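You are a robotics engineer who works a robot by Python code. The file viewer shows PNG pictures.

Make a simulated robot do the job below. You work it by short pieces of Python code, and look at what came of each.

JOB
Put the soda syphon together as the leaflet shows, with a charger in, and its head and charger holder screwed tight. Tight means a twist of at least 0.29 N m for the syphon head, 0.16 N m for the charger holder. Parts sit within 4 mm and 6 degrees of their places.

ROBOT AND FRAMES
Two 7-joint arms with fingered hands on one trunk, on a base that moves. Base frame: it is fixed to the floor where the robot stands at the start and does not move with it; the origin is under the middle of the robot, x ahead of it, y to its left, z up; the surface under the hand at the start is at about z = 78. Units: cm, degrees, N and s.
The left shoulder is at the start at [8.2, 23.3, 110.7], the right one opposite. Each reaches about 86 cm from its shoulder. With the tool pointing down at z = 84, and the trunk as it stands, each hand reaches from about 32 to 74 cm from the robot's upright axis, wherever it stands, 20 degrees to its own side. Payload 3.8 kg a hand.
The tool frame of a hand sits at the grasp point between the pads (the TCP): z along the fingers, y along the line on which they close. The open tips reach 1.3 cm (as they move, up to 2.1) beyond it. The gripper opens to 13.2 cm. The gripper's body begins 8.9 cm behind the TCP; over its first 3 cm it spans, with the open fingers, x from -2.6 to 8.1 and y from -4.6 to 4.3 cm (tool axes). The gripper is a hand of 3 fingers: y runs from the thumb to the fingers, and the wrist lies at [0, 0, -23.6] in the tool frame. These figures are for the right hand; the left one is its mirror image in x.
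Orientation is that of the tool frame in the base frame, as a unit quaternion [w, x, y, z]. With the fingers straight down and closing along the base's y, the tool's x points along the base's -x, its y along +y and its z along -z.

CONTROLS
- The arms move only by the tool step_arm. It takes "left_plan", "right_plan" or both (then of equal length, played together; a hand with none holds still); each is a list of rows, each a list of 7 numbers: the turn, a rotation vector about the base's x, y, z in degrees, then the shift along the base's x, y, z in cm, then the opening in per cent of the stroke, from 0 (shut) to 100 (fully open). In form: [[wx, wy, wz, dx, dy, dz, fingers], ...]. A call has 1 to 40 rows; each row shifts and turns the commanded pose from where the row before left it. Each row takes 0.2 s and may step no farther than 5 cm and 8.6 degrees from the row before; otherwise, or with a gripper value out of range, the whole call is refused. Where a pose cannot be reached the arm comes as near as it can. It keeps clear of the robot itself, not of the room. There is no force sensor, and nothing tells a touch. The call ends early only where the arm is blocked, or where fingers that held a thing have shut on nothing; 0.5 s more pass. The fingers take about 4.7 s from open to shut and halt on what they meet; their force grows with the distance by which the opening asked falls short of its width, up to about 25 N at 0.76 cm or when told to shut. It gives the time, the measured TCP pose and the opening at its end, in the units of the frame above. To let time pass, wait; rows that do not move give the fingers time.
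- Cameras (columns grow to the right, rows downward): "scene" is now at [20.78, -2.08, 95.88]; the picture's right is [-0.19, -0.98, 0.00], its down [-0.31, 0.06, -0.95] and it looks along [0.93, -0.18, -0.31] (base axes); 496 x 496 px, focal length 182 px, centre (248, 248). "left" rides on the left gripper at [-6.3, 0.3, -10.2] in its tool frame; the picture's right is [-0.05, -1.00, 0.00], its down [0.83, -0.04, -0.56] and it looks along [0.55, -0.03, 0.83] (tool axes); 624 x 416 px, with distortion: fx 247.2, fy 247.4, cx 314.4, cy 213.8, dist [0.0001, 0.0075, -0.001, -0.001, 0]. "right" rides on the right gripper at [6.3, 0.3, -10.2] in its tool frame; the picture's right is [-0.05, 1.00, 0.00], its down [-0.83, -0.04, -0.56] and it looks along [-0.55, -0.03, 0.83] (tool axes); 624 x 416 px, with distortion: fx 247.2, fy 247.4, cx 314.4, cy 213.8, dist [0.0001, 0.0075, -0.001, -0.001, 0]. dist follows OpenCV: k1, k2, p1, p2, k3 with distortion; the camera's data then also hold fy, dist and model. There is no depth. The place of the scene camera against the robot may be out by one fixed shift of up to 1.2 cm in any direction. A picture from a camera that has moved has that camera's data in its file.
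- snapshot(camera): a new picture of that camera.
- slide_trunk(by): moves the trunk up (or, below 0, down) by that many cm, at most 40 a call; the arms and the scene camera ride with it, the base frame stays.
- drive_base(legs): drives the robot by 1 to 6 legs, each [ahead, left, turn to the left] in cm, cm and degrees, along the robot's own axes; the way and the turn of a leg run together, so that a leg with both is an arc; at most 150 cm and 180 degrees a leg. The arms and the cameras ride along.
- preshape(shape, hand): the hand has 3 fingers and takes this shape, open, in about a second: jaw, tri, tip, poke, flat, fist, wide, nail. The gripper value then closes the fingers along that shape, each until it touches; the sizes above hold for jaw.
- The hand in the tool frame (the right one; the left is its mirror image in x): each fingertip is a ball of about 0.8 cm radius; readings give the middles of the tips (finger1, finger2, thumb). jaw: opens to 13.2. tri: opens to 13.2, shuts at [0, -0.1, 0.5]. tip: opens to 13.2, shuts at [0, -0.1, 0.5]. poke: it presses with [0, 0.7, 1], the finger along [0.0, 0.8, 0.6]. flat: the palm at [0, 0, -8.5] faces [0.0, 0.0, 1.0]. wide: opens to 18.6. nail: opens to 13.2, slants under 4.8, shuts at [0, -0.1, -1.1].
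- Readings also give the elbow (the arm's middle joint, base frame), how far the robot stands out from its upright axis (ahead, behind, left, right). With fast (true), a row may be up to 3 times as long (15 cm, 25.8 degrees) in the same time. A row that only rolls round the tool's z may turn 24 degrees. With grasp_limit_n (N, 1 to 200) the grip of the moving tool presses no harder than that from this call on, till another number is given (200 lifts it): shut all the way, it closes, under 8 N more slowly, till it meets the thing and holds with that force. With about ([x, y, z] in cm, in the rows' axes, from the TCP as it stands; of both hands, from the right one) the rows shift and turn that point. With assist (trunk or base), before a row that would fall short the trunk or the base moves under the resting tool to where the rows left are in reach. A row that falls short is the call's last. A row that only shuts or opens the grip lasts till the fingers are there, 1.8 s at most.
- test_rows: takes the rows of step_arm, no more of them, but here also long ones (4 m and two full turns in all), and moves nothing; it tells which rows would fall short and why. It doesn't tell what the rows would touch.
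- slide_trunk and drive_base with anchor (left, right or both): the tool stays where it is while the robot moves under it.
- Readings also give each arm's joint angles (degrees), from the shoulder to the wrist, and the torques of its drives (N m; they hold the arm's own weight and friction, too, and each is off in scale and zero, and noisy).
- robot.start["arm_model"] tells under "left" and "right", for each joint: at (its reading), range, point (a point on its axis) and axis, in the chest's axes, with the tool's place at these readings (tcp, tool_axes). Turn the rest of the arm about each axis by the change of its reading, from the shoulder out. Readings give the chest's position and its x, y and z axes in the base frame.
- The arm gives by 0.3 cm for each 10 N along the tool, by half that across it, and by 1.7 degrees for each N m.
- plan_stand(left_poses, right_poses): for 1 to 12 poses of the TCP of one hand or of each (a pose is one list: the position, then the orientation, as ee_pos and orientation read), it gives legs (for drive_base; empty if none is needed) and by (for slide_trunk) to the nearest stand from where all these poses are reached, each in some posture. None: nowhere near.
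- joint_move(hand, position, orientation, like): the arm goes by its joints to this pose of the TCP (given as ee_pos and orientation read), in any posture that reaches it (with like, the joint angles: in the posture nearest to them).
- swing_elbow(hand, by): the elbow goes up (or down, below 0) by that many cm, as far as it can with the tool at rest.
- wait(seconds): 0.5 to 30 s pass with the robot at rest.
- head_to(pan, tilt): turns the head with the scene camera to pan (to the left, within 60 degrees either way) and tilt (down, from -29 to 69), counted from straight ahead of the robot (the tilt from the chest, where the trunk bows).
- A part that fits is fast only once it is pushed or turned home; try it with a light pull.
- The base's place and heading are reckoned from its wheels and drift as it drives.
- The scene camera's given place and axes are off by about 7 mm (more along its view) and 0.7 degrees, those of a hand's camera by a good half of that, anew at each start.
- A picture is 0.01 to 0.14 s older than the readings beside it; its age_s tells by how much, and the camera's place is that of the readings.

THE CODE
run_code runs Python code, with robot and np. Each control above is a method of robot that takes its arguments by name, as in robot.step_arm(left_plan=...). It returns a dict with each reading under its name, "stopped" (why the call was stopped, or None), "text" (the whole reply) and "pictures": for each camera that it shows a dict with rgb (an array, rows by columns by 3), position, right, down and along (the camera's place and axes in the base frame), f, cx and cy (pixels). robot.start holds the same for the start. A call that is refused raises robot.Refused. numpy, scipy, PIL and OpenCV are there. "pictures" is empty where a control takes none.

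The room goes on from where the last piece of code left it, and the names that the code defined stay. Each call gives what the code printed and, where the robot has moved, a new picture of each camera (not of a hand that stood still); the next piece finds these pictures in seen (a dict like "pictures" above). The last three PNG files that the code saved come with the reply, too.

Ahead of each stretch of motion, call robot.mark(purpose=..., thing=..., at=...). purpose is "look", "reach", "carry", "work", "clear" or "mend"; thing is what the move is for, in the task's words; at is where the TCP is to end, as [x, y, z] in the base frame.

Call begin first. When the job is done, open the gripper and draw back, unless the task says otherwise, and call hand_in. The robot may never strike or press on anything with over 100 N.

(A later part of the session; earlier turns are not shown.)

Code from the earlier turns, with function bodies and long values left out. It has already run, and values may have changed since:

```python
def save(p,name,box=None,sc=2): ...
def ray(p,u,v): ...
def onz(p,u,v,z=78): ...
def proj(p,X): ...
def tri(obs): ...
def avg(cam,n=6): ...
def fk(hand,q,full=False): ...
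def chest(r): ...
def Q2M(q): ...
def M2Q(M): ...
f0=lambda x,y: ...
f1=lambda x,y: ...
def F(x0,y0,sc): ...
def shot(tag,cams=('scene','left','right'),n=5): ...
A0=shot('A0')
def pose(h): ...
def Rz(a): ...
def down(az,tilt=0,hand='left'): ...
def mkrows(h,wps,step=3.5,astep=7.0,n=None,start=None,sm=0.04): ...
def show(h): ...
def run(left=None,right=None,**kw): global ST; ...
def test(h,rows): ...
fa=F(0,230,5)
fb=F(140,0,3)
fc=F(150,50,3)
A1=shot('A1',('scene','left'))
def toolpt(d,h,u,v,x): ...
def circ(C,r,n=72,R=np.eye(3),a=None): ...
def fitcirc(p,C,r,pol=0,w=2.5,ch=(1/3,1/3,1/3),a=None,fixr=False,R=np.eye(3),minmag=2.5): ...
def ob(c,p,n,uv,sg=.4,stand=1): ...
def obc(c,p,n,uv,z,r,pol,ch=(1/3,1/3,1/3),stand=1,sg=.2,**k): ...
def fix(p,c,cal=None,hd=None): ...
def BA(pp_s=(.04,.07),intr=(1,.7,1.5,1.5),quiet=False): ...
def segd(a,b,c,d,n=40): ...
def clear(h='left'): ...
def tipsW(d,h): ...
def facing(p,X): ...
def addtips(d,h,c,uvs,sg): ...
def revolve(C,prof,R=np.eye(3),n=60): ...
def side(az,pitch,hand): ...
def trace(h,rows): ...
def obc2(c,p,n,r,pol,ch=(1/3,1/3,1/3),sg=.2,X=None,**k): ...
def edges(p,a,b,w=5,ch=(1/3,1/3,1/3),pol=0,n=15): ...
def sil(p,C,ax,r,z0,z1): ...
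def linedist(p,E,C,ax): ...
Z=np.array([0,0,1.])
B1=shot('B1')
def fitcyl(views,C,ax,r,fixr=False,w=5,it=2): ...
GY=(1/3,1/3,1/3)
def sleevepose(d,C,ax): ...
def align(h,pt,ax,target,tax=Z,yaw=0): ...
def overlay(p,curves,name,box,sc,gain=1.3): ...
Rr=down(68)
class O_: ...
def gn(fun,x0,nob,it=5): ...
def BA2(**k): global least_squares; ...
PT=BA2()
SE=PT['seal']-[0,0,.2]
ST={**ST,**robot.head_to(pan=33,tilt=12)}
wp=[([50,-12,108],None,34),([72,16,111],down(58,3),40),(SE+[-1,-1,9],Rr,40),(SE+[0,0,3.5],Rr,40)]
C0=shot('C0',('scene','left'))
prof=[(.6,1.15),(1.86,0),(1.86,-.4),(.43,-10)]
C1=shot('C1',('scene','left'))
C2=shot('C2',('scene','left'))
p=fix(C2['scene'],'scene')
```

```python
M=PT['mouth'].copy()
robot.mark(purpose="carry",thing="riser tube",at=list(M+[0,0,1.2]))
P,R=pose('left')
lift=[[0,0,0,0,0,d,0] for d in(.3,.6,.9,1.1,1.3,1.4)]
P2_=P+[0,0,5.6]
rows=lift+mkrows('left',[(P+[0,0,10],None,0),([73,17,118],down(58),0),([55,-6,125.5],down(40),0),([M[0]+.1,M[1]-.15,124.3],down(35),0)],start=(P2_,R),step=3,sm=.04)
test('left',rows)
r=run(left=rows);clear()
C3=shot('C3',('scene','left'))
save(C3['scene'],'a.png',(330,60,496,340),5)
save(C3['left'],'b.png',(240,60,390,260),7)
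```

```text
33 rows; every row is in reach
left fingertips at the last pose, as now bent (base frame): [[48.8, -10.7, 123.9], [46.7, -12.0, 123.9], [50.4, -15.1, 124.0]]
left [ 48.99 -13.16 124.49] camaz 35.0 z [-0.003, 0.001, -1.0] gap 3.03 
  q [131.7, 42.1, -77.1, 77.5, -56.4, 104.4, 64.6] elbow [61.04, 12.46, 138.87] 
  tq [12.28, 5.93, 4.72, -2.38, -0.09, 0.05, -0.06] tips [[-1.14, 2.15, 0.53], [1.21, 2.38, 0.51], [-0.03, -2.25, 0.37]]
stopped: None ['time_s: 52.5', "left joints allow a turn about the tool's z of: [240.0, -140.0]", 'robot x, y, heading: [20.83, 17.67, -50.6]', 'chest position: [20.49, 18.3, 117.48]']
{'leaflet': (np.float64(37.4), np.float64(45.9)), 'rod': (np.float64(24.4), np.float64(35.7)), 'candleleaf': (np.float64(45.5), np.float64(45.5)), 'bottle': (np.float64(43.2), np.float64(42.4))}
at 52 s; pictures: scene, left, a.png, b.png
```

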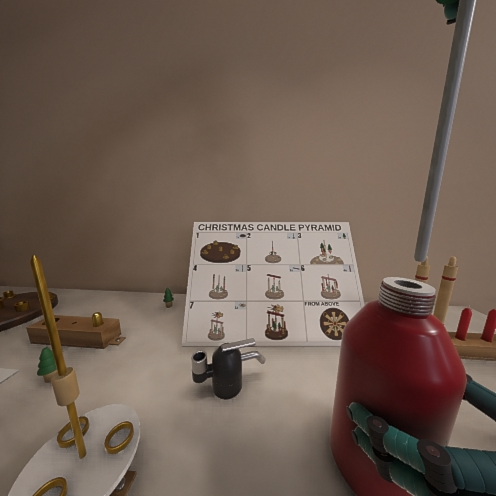

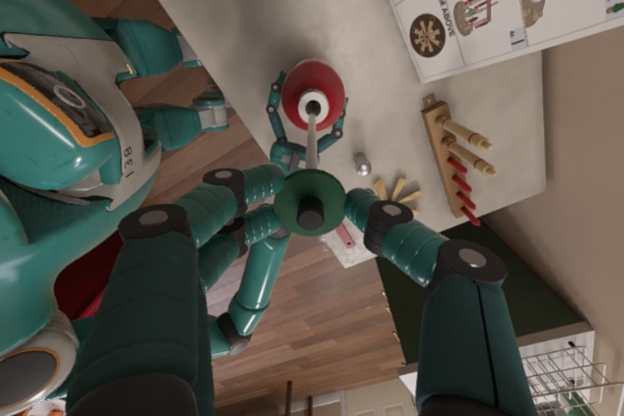

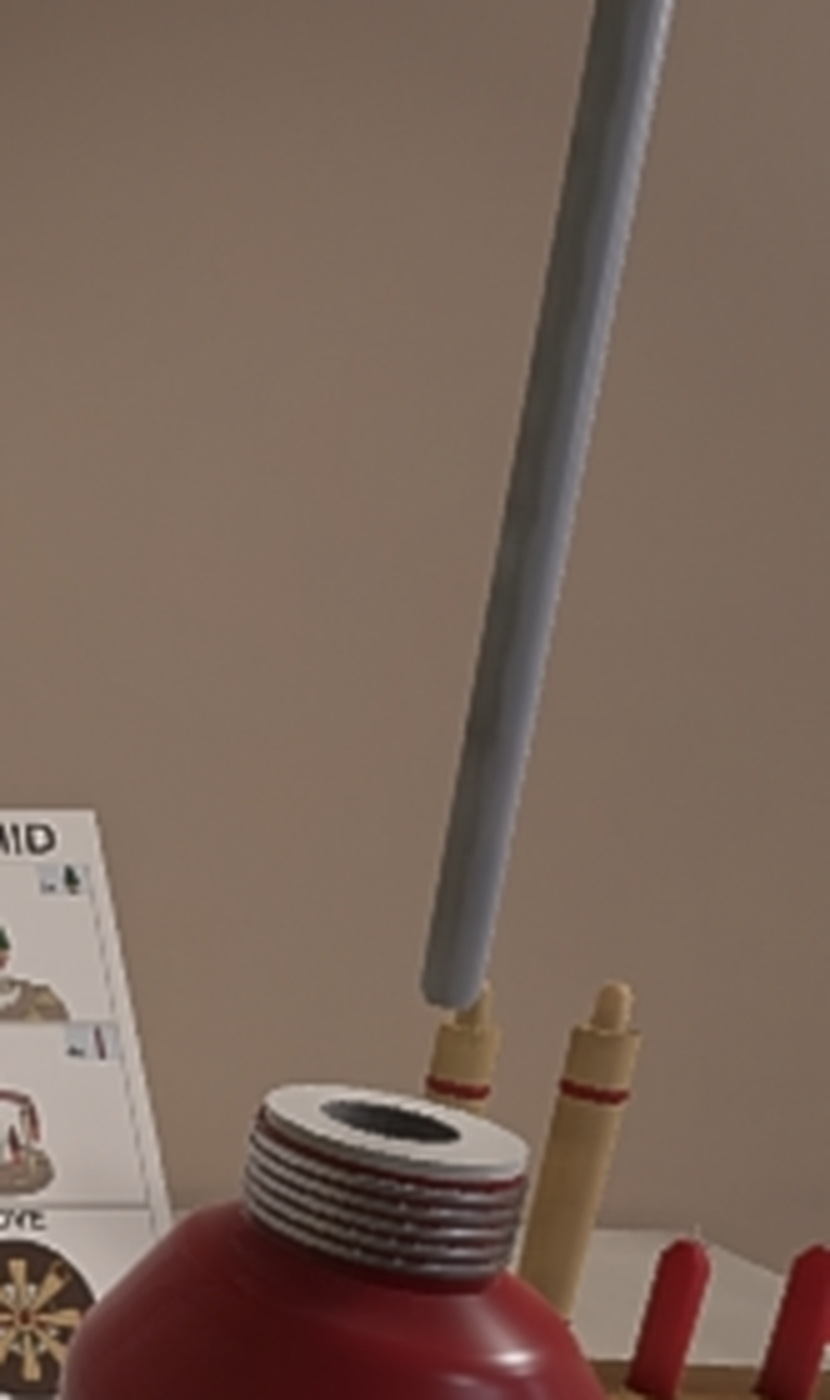

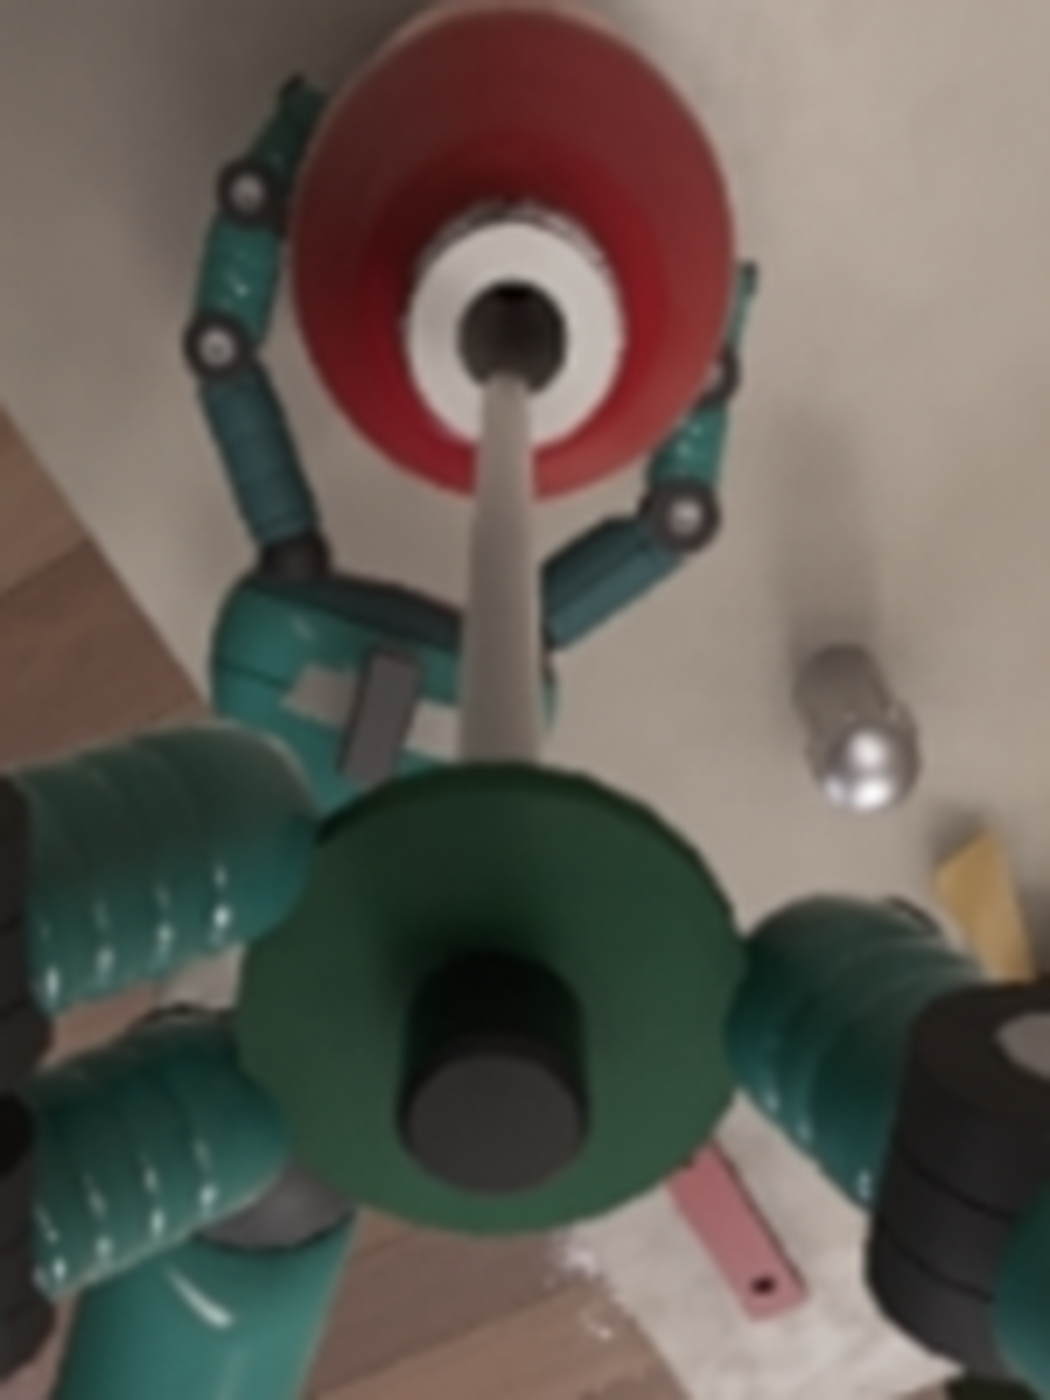

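```python
ps,pl=fix(C3['scene'],'scene'),fix(C3['left'],'left')
q1=F(330,60,5);q2=F(240,60,7)
c1=fitcirc(ps,M+[0,0,.3],1.02,1);c2=fitcirc(pl,M+[0,0,.3],1.02,1,a=np.arange(-90,160,5));print(c1,c2)
BO=tri([(ps,*proj(ps,c1[0])),(pl,*proj(pl,c2[0]))]);print(BO);BO=BO[0]
tip=tri([(ps,*q1(451,1002)),(pl,*q2(507,395))]);print(tip)
C,ax,rs=fitcyl([(ps,1,15,(-1,0,1)),(pl,3,9,(0,1,0))],tip[0],Z,.43,w=3)
```

```text
(array([ 48.99, -13.03, 100.75]), np.float64(1.0058275028696126), np.float64(0.09319147559190702), np.int64(72)) (array([ 49.13, -13.18, 100.75]), np.float64(1.001712089281041), np.float64(0.03638386583911199), np.int64(50))
(array([ 49.1 , -13.19, 100.69]), [array([-0.3, -0. ]), array([-0. ,  0.2])])
(array([ 48.67, -13.4 , 103.16]), [array([-1.2,  0. ]), array([-0.1,  0.7])])
cyl [ 48.64 -13.43 103.16] tilt deg [0.28 0.66] r 0.421 [-0.01  0.01] res 0.007 0.184
at 52 s; pictures: none, as the robot has not moved
```

```python
Pn,Rn=align('left',C,ax,np.array([49.08,-13.17,101.6]));print(Pn)
rows=mkrows('left',[(Pn,Rn,0)],n=3)+mkrows('left',[([Pn[0],Pn[1]+.03,104.3],None,0)],start=(Pn,Rn),n=13)
r=run(left=rows)
C4=shot('C4',('scene','left'))
ps,pl=fix(C4['scene'],'scene'),fix(C4['left'],'left');P,R=pose('left')
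prof=[(.6,1.2),(1.84,0),(1.84,-.4),(.92,-.9)]
c1=fitcirc(ps,M+[0,0,.3],1.02,1);print(c1)
overlay(ps,[revolve([*c1[0][:2],P[2]-.15],prof),circ(c1[0],1.02)],'a.png',(350,200,496,340),8,1.6)
overlay(pl,[revolve([*M[:2],P[2]-.15],prof[:2]),circ(M+[0,0,.3],1.93)],'b.png',(240,110,390,260),7,1.6)
```

```text
[ 49.32 -13.15 122.93]
left [ 49.28 -13.27 104.2 ] camaz 35.0 z [0.001, 0.009, -1.0] gap 3.03 
  q [115.7, 43.3, -85.4, 98.8, -69.8, 82.9, 73.4] elbow [65.44, 11.38, 130.58] 
  tq [13.18, 5.46, 5.76, -1.89, 0.0, 0.13, -0.1] tips [[-1.14, 2.15, 0.53], [1.21, 2.38, 0.51], [-0.03, -2.25, 0.37]]
stopped: None ['time_s: 56.0', "left joints allow a turn about the tool's z of: [250.0, -140.0]", 'robot x, y, heading: [20.83, 17.67, -50.6]', 'chest position: [20.55, 18.29, 117.37]']
(array([ 48.97, -13.02, 100.75]), np.float64(0.9970436354298712), np.float64(0.1224981554053229), np.int64(72))
at 56 s; pictures: scene, left, a.png, b.png
```

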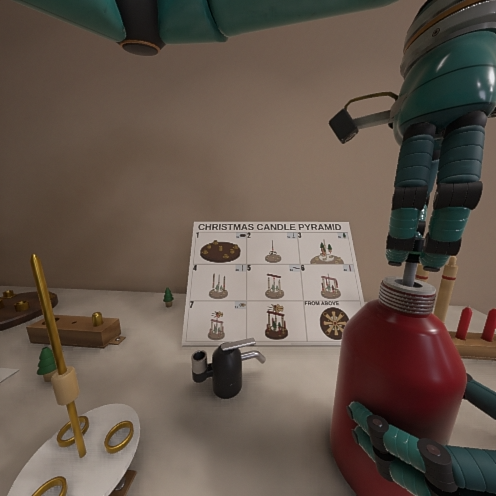

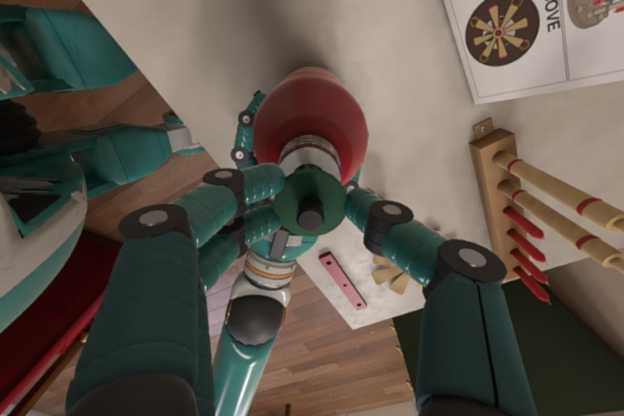

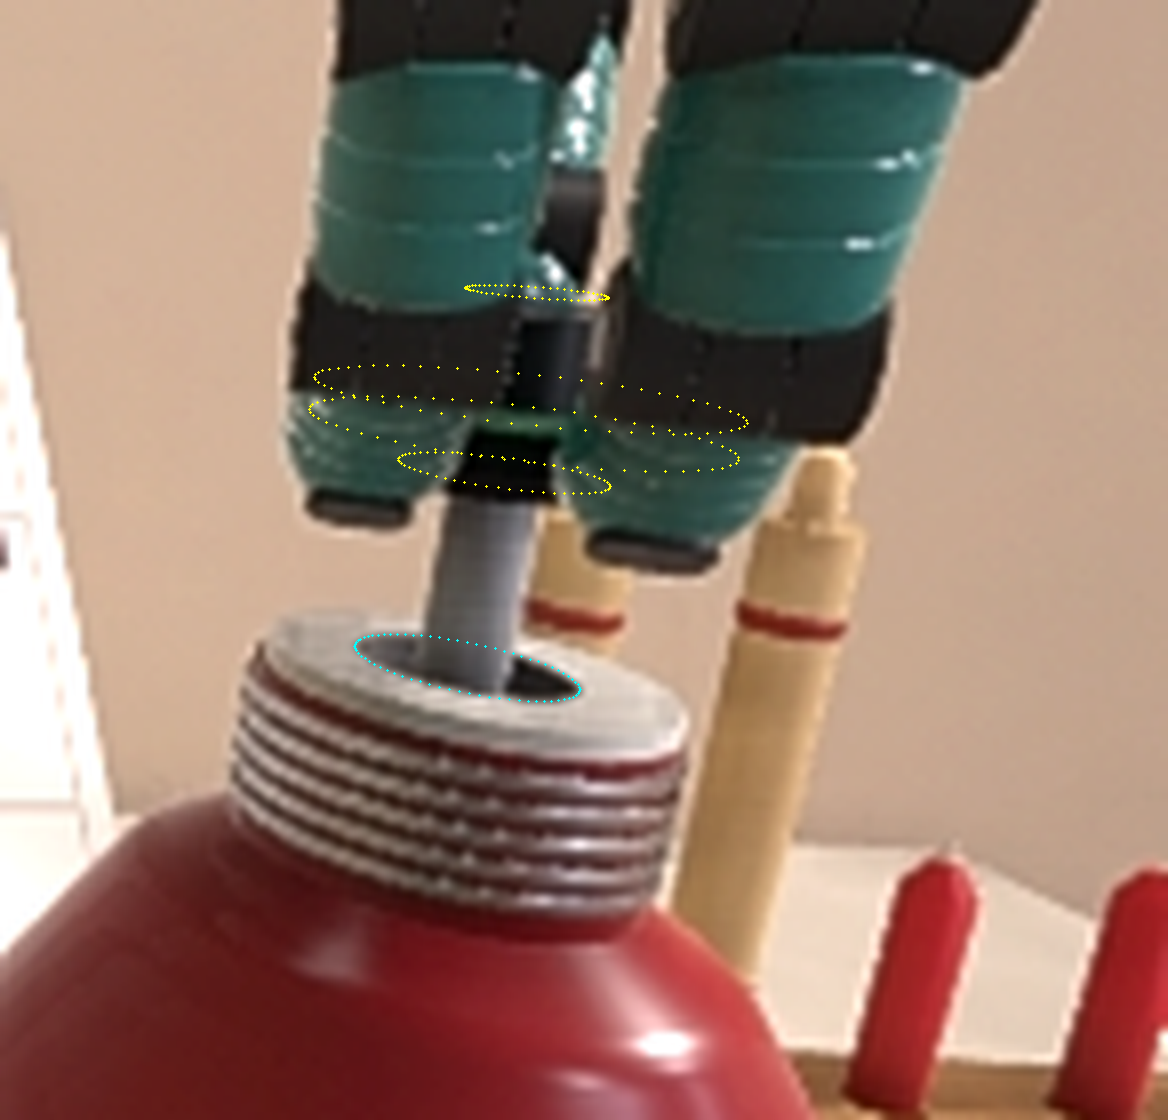

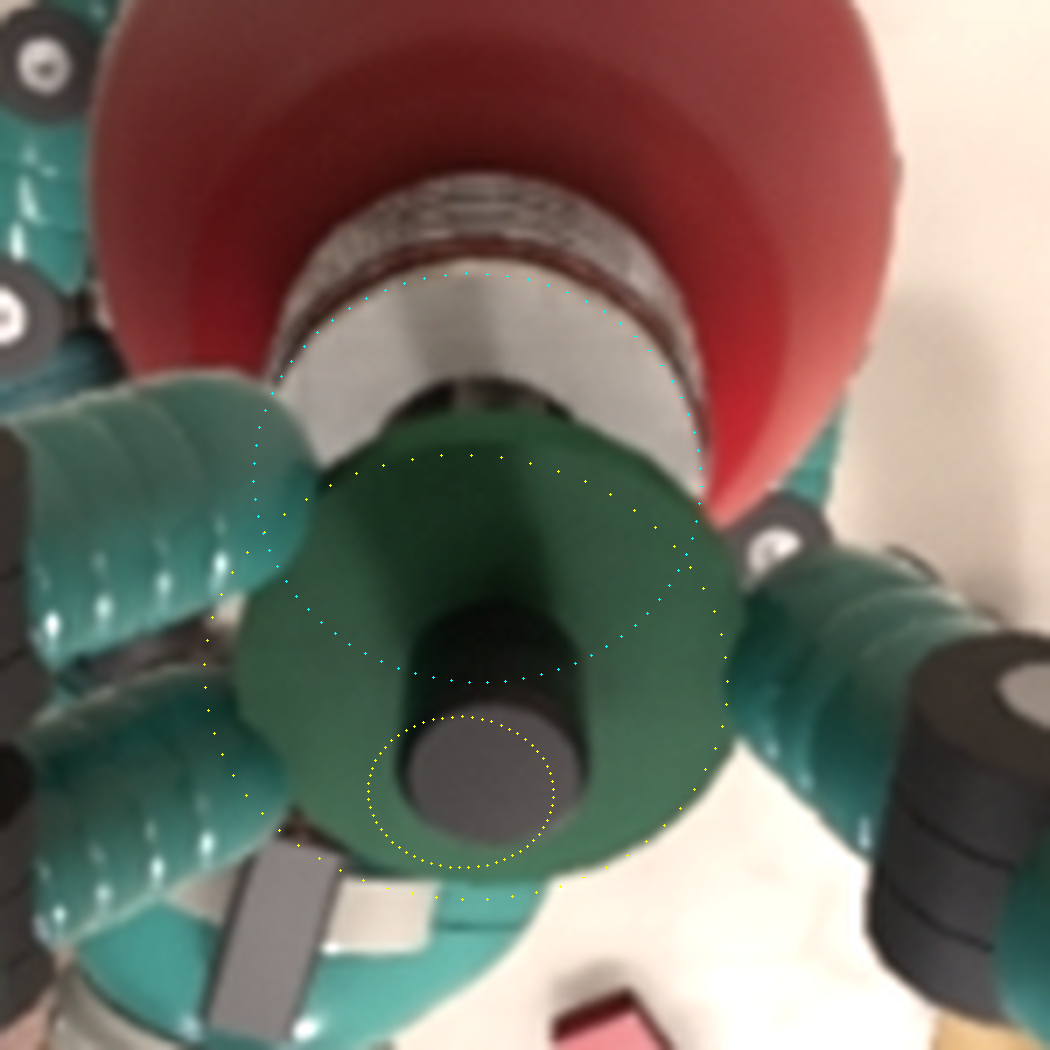

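```python
r=run(left=[[0,0,0,-.1,.11,-.4,0],[0,0,0,0,0,-.6,0],[0,0,0,0,0,-.6,0],[0,0,0,0,0,-.4,0],[0,0,0,0,0,-.2,0]])
C5=shot('C5',('scene','left'))
overlay(C5['scene'],[],'a.png',(350,200,496,340),7,1.6)
robot.mark(purpose="clear",thing="riser tube",at=ST['left_ee_pos'])
r=run(left=[[0,0,0,0,0,0,36]])
C6=shot('C6',('scene','left'))
overlay(C6['scene'],[],'b.png',(350,200,496,340),7,1.6)
overlay(C6['left'],[],'c.png',(240,110,390,260),7,1.6)
```

```text
left [ 49.32 -13.1  102.  ] camaz 35.0 z [0.001, 0.009, -1.0] gap 3.03 
  q [114.0, 42.8, -86.4, 100.3, -71.9, 80.9, 74.6] elbow [65.92, 11.21, 129.61] 
  tq [13.11, 4.95, 5.25, -0.98, -0.02, 0.08, -0.15] tips [[-1.14, 2.15, 0.53], [1.21, 2.38, 0.51], [-0.03, -2.25, 0.37]]
stopped: None ['time_s: 57.3', "left joints allow a turn about the tool's z of: [250.0, -140.0]", 'robot x, y, heading: [20.83, 17.67, -50.6]', 'chest position: [20.55, 18.29, 117.37]']
left [ 49.33 -13.09 102.02] camaz 35.2 z [-0.001, 0.008, -1.0] gap 4.71 
  q [114.0, 42.8, -86.4, 100.3, -71.8, 80.9, 74.6] elbow [66.0, 11.12, 129.76] 
  tq [13.64, 5.44, 5.9, -1.51, 0.02, 0.15, -0.08] tips [[-1.2, 3.2, 0.53], [1.19, 3.16, 0.54], [0.06, -3.26, 0.48]]
stopped: None ['time_s: 58.5', "left joints allow a turn about the tool's z of: [250.0, -140.0]", 'robot x, y, heading: [20.83, 17.67, -50.6]', 'chest position: [20.54, 18.29, 117.37]']
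at 59 s; pictures: scene, left, a.png, b.png, c.png
```

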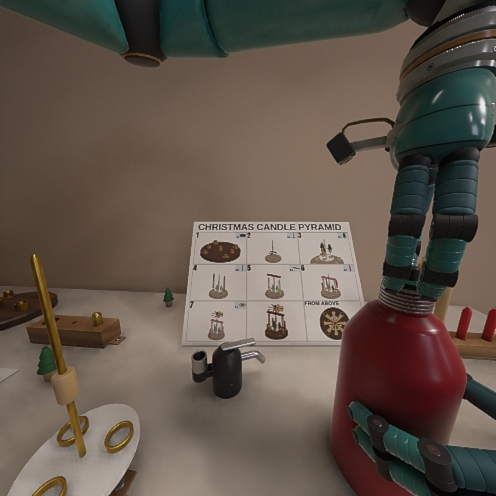

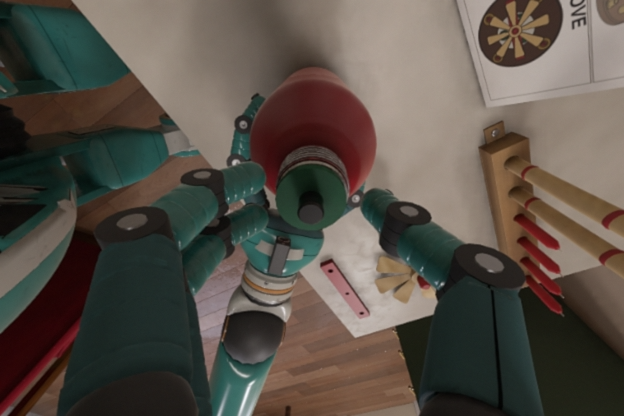

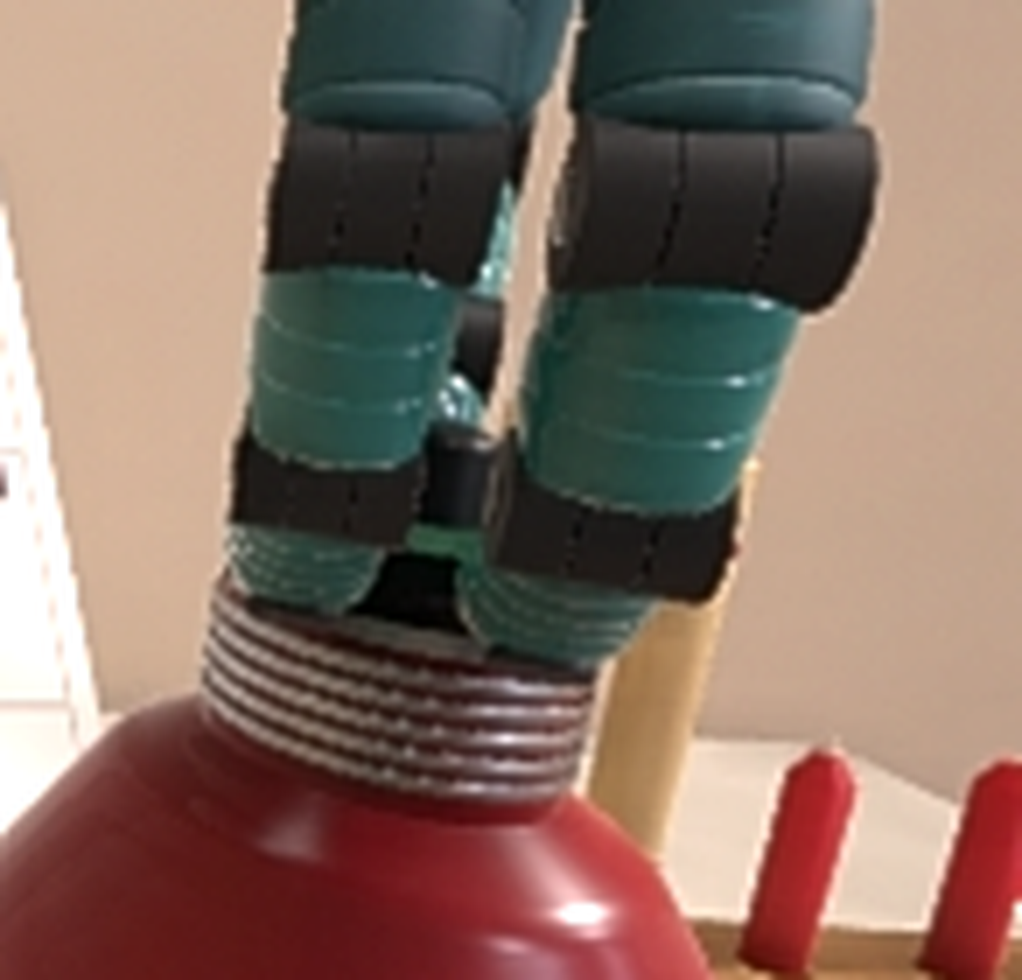

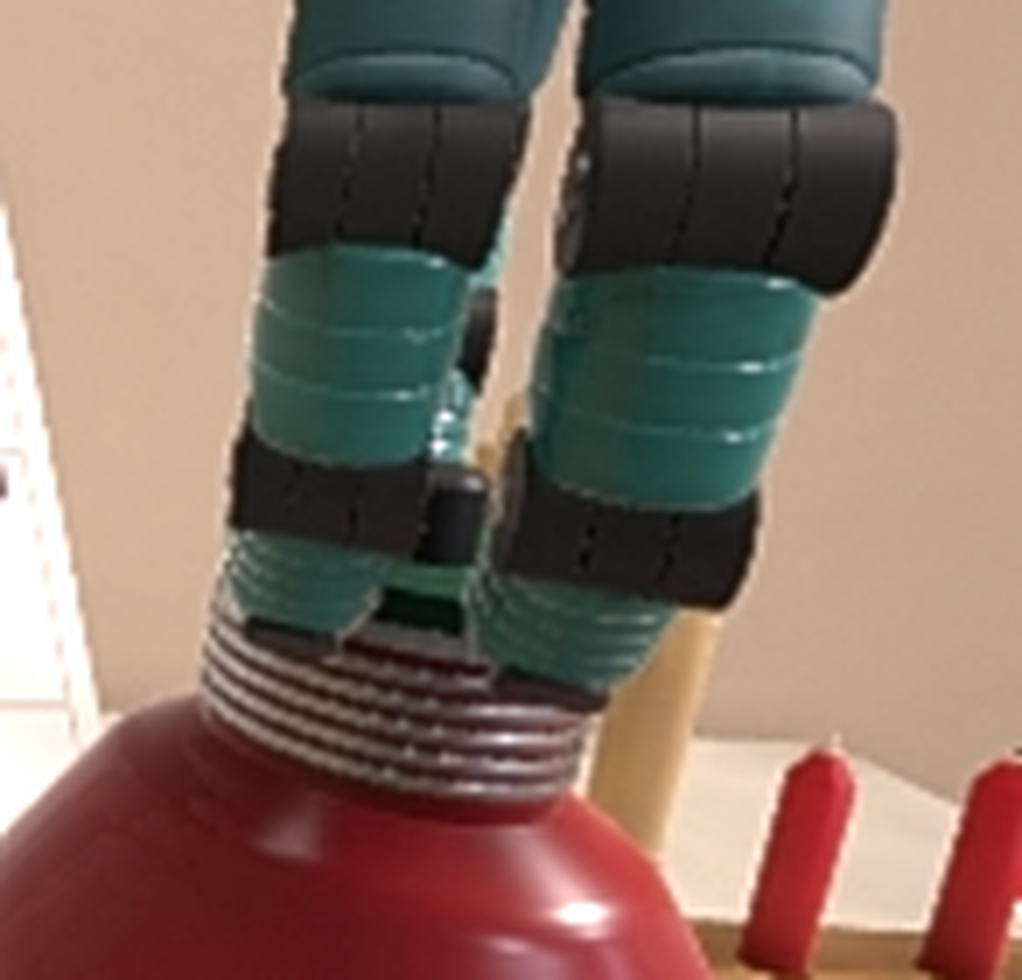

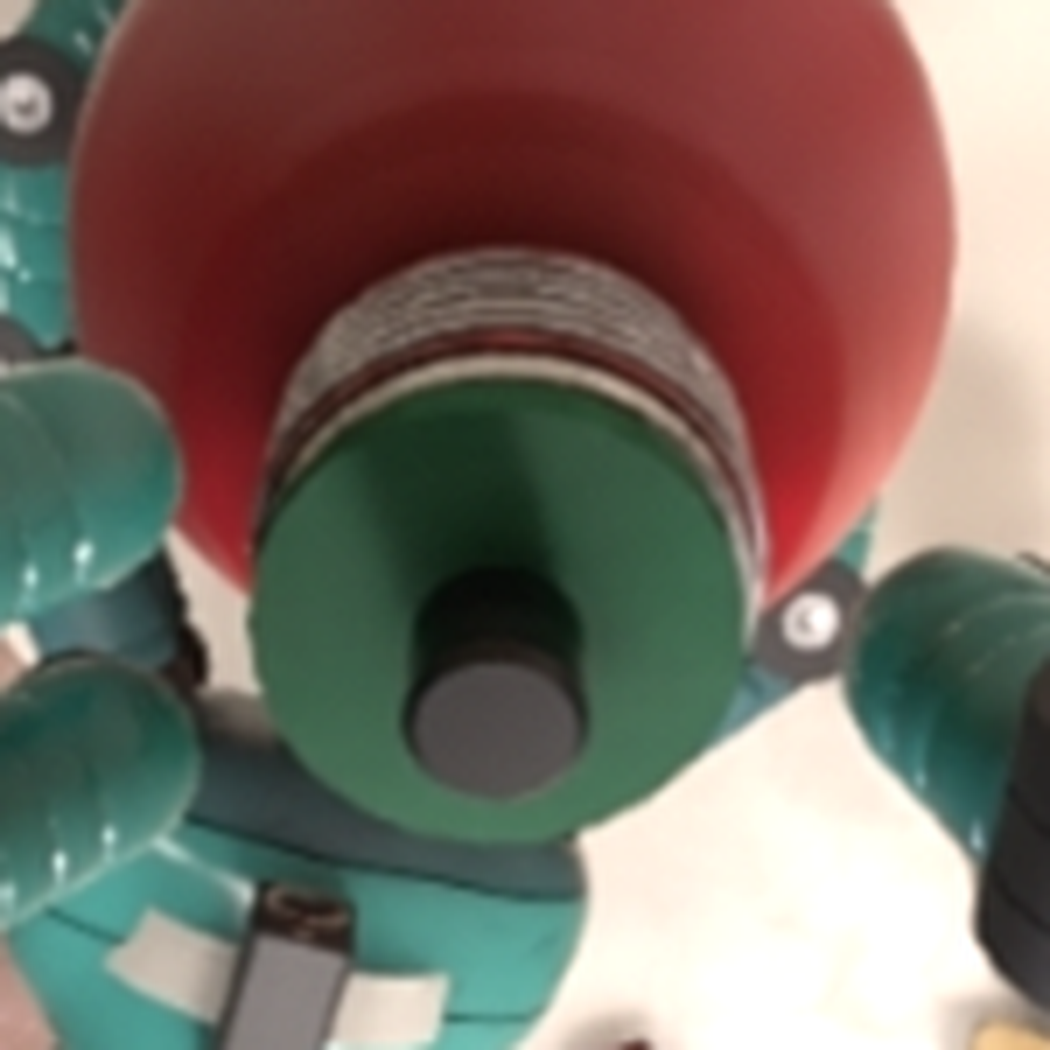

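```python
pa,pb,pc,pd,pe=fix(A0['scene'],'scene'),fix(A0['left'],'left'),fix(A0['right'],'right'),fix(B1['scene'],'scene'),fix(A1['scene'],'scene')
print('lever root',tri([(pa,*fa(1153,636)),(pb,*fb(481,468)),(pc,*fc(1180,167))]))
print('lever tip',tri([(pa,*fa(1314,607)),(pb,*fb(536,406)),(pc,*fc(1071,258))]))
print('spout tip',tri([(pa,*fa(1358,713)),(pb,*fb(552,367)),(pc,*fc(991,262))]))
HC,hax,hr=fitcyl([(pa,0.3,2.3,GY),(pd,0.3,2.3,GY),(pe,.3,2.3,GY),(pc,.3,2.3,GY)],[64.4,2,78.4],Z,2.5,w=4)
for p in(pa,pd,pe):
    az=np.degrees(np.arctan2(*(p['position']-HC)[1::-1]));print(fitcirc(p,[*HC[:2],78.3],hr,1,a=np.arange(az-80,az+80,4)))
hp=[(2.45,0),(2.45,3),(2.45,6),(1.3,8)]
SK=PT['socket']
overlay(pd,[revolve([*HC[:2],78.3],hp),revolve(SK,[(1.15,0),(1.15,-2.3),(1.15,-3.5)],n=30)],'a.png',(60,335,190,445),10,1.7)
overlay(pb,[revolve([*HC[:2],78.3],hp,n=30),circ(SK,1.15,20)],'b.png',(265,105,345,185),12,1.7)
```

```text
lever root (array([63.96,  2.63, 85.48]), [array([0.1, 0.3]), array([0., 0.]), array([0.4, 0.1])])
lever tip (array([63.98, -2.87, 85.34]), [array([-0.1,  0.2]), array([ 0.2, -0. ]), array([0.2, 0.2])])
spout tip (array([64.03, -4.68, 80.7 ]), [array([0.2, 0.1]), array([ 0.1, -0.2]), array([ 0.4, -0.3])])
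cyl [64.18  2.05 78.4 ] tilt deg [-0.32 -1.91] r 2.531 [ 0.03  0.    0.03 -0.11] res 0.037 0.357
(array([63.68,  2.1 , 78.3 ]), np.float64(2.495961364257768), np.float64(0.08719141541940764), np.int64(40))
(array([63.66,  2.09, 78.3 ]), np.float64(2.520503606682639), np.float64(0.08319313226334209), np.int64(40))
(array([63.62,  2.11, 78.3 ]), np.float64(2.467156951772699), np.float64(0.07070109740638797), np.int64(40))
at 59 s; pictures: a.png, b.png
```

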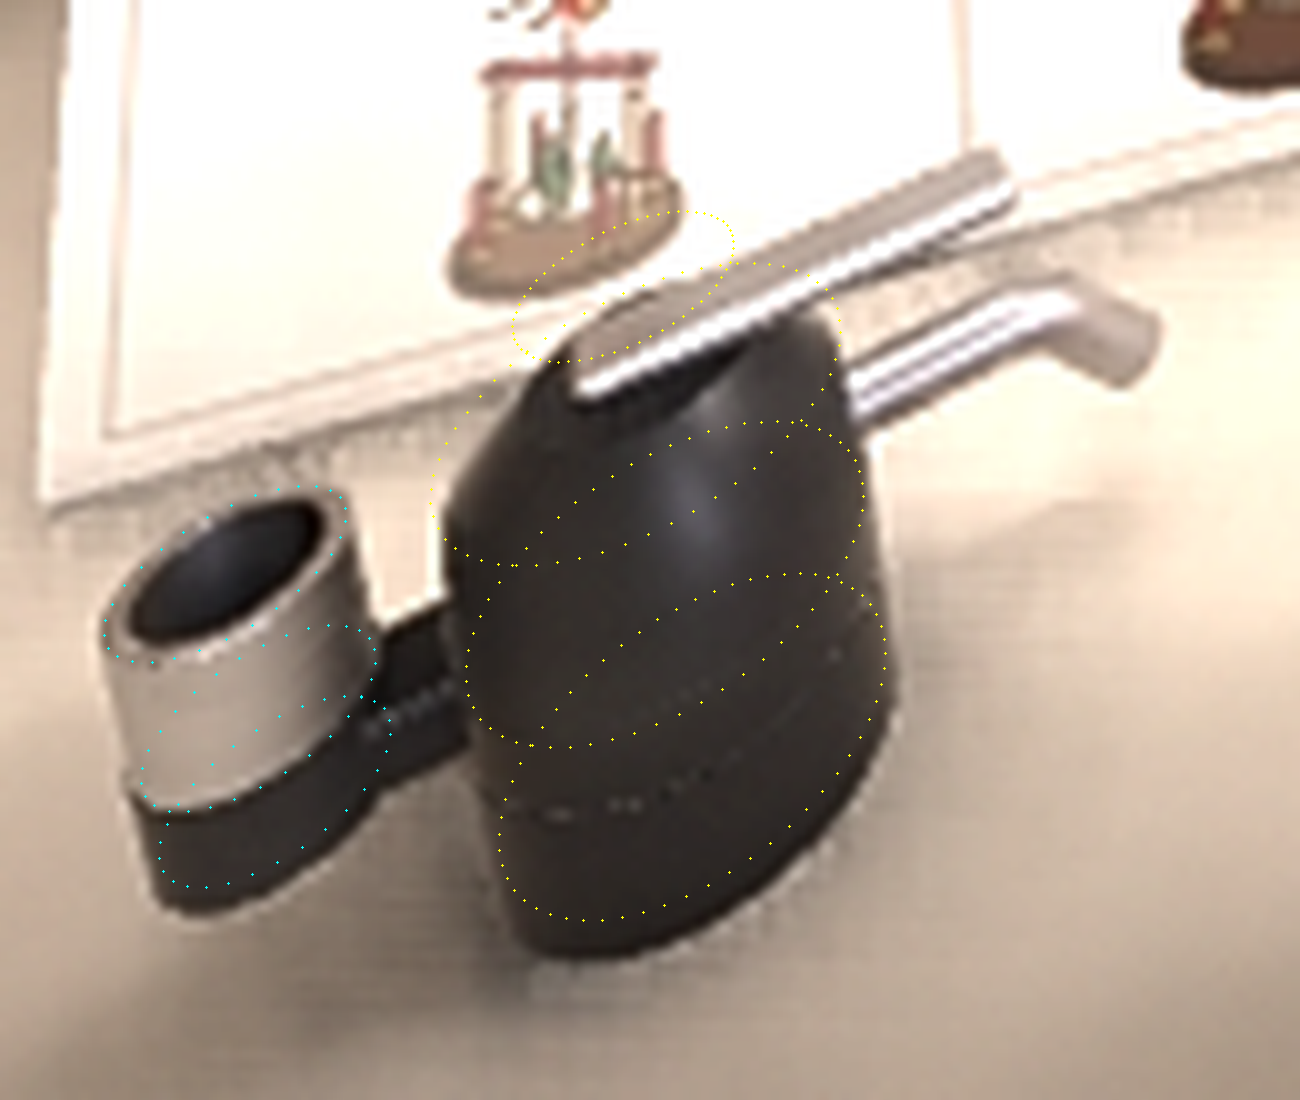

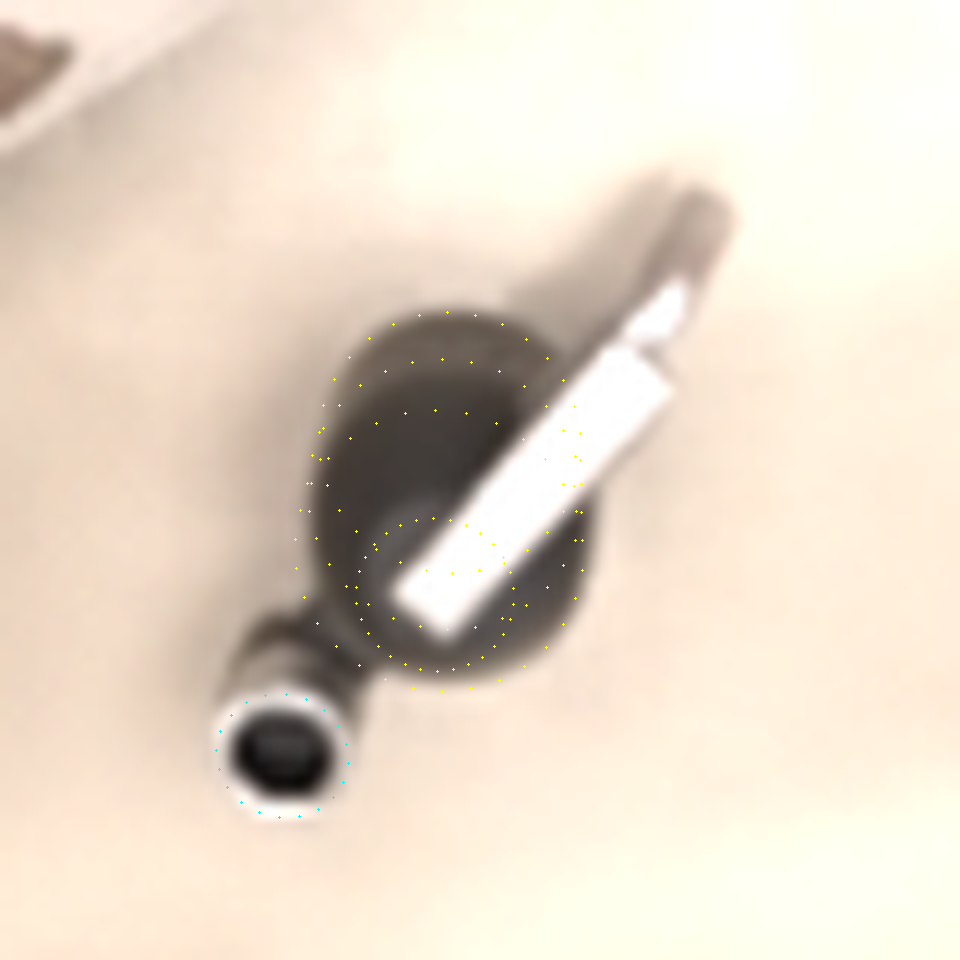

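```python
HC=np.array([63.98,2.0,78.0]);Rh=down(90)
G=HC+[0.1,0,4.45]
robot.mark(purpose="reach",thing="syphon head",at=list(G))
P,R=pose('left')
rows=mkrows('left',[(P+[0,0,5],None,42),([58,-4,107],down(65),55),(G+[0,0,17],down(85),58),(G+[0,0,7],Rh,58)],step=2.8,sm=.05)
test('left',rows)
r=run(left=rows);clear()
D0=shot('D0',('scene','left'))
ps,pl=fix(D0['scene'],'scene'),fix(D0['left'],'left')
hp=[(2.5,0),(2.5,5.2),(1.35,7.1)]
overlay(pl,[revolve(HC,hp),circ(SK,1.15,30)],'a.png',(240,70,400,260),7,1.7)
overlay(ps,[circ(M,1.98)],'b.png',(360,240,470,340),10,1.5)
print(fitcirc(pl,SK,.88,1,w=4))
```

```text
17 rows; every row is in reach
left fingertips at the last pose, as now bent (base frame): [[60.8, 3.2, 88.9], [60.8, 0.8, 88.9], [67.2, 2.0, 89.0]]
left [64.04  2.09 89.39] camaz 89.8 z [-0.001, 0.007, -1.0] gap 7.56 
  q [100.7, 72.6, -101.6, 119.5, -87.6, 65.1, 115.8] elbow [73.29, 27.36, 125.89] 
  tq [9.85, 3.83, 5.06, -0.64, -0.06, 0.02, -0.16] tips [[-1.2, 4.56, 0.42], [1.2, 4.64, 0.35], [0.05, -4.65, 0.41]]
stopped: None ['time_s: 62.4', "left joints allow a turn about the tool's z of: [280.0, -50.0]", 'robot x, y, heading: [20.83, 17.67, -50.6]', 'chest position: [20.58, 18.25, 117.32]']
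{'leaflet': (np.float64(24.1), np.float64(24.5)), 'rod': (np.float64(20.4), np.float64(18.6)), 'candleleaf': (np.float64(34.6), np.float64(25.0)), 'bottle': (np.float64(45.6), np.float64(23.1))}
(array([64.05,  6.43, 84.91]), np.float64(0.9642956577242531), np.float64(0.05989796845427532), np.int64(72))
at 62 s; pictures: scene, left, a.png, b.png
```

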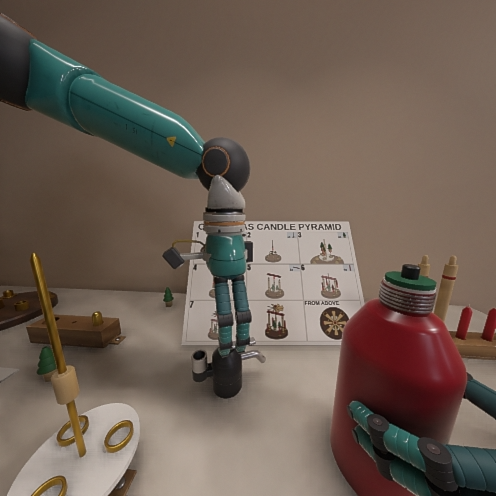

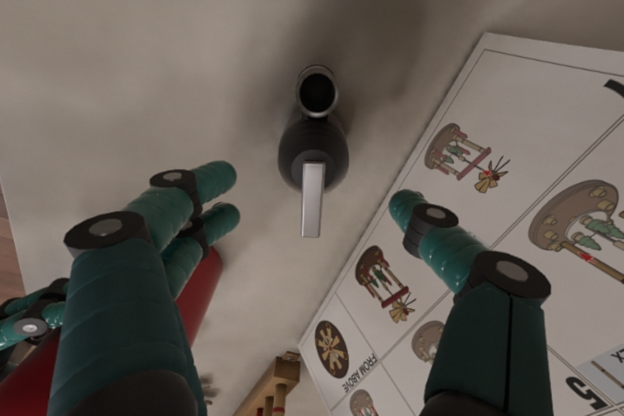

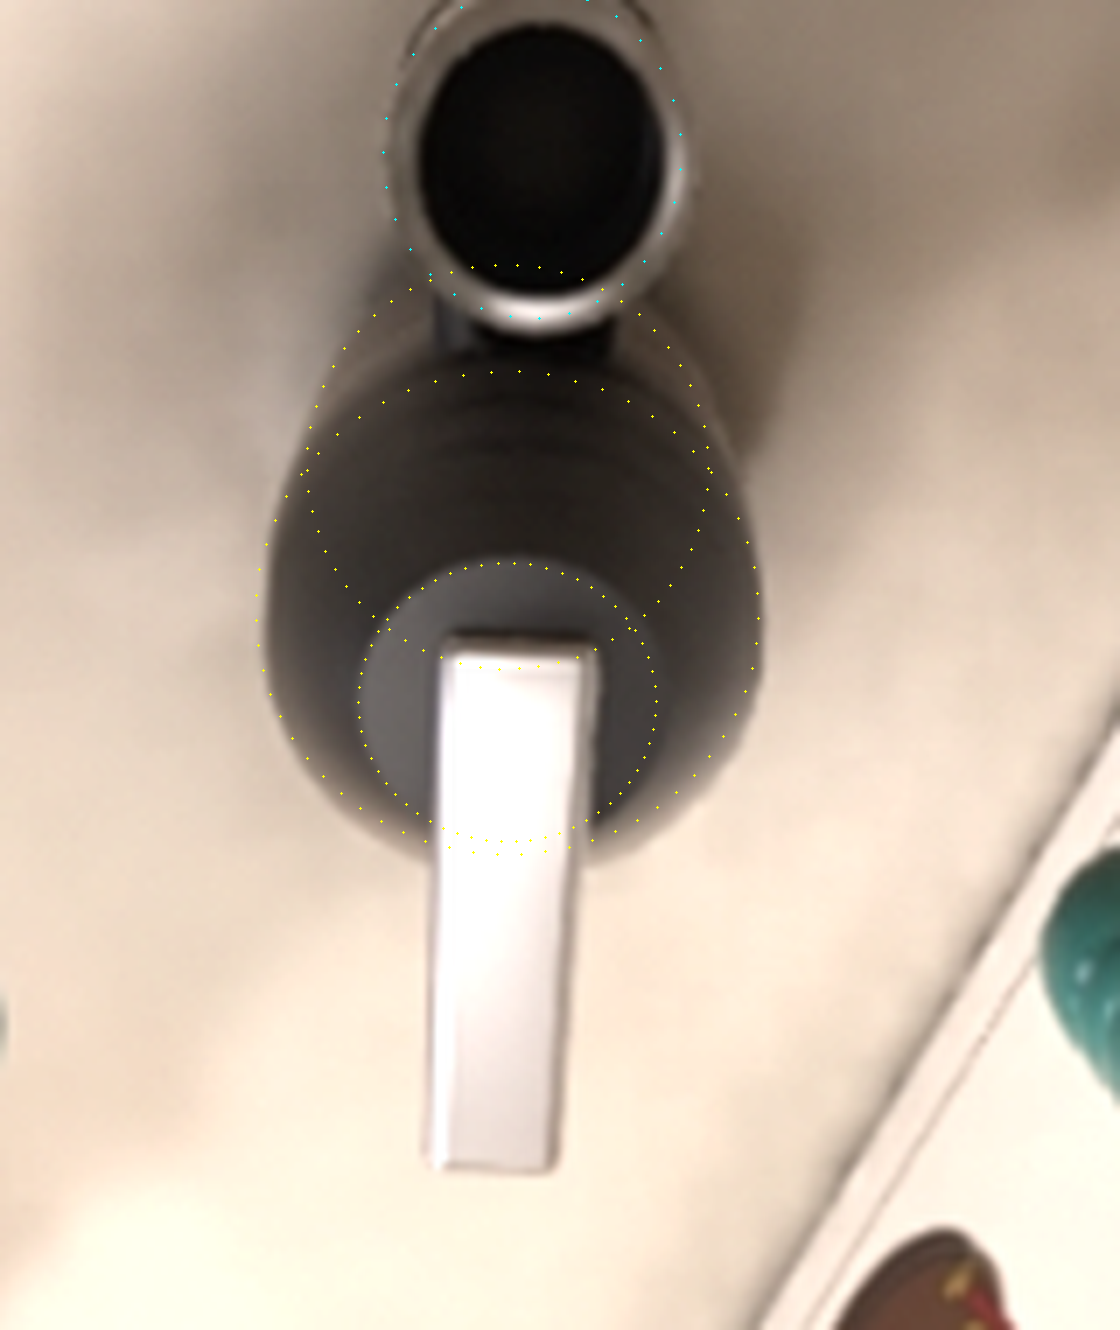

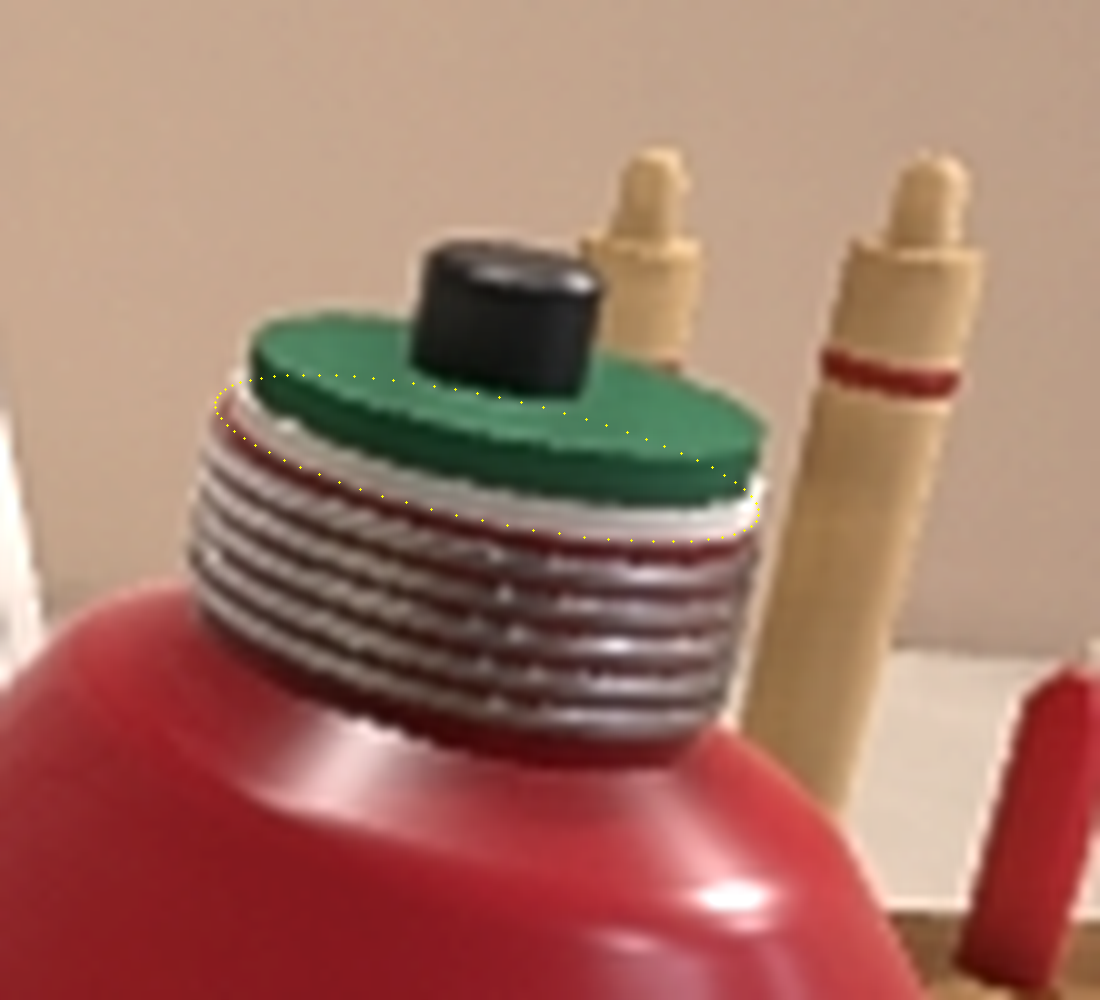

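```python
G=np.array([64.1,2.0,82.25])
r=run(left=mkrows('left',[(G,Rh,50)],n=7)+[[0,0,0,0,0,0,0]],grasp_limit_n=22);clear()
D1=shot('D1',('scene','left'))
ps,pl=fix(D1['scene'],'scene'),fix(D1['left'],'left')
overlay(pl,[revolve(HC,hp),circ(SK,1.15,30)],'a.png',(210,70,420,360),5,1.8)
overlay(ps,[revolve(HC,hp),circ(SK,1.15,30)],'b.png',(170,320,280,410),10,1.7)
print(fitcirc(pl,SK,.96,1,w=6))
```

```text
left [64.14  1.9  82.24] camaz 90.0 z [-0.004, -0.001, -1.0] gap 4.43 
  q [92.3, 67.8, -103.7, 115.5, -96.3, 58.7, 118.0] elbow [73.71, 25.84, 121.39] 
  tq [11.44, 5.25, 5.6, 0.62, -0.04, 0.15, -0.13] tips [[-1.24, 3.07, 0.46], [1.15, 3.02, 0.52], [0.0, -2.87, 0.44]]
stopped: None ['time_s: 65.7', "left joints allow a turn about the tool's z of: [290.0, -50.0]", 'robot x, y, heading: [20.83, 17.67, -50.6]', 'chest position: [20.59, 18.25, 117.32]']
{'leaflet': (np.float64(22.0), np.float64(22.2)), 'rod': (np.float64(18.4), np.float64(15.4)), 'candleleaf': (np.float64(30.9), np.float64(23.4)), 'bottle': (np.float64(44.7), np.float64(21.5))}
(array([63.89,  6.49, 84.91]), np.float64(0.968097729760841), np.float64(0.06781952550506969), np.int64(72))
at 66 s; pictures: scene, left, a.png, b.png
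```

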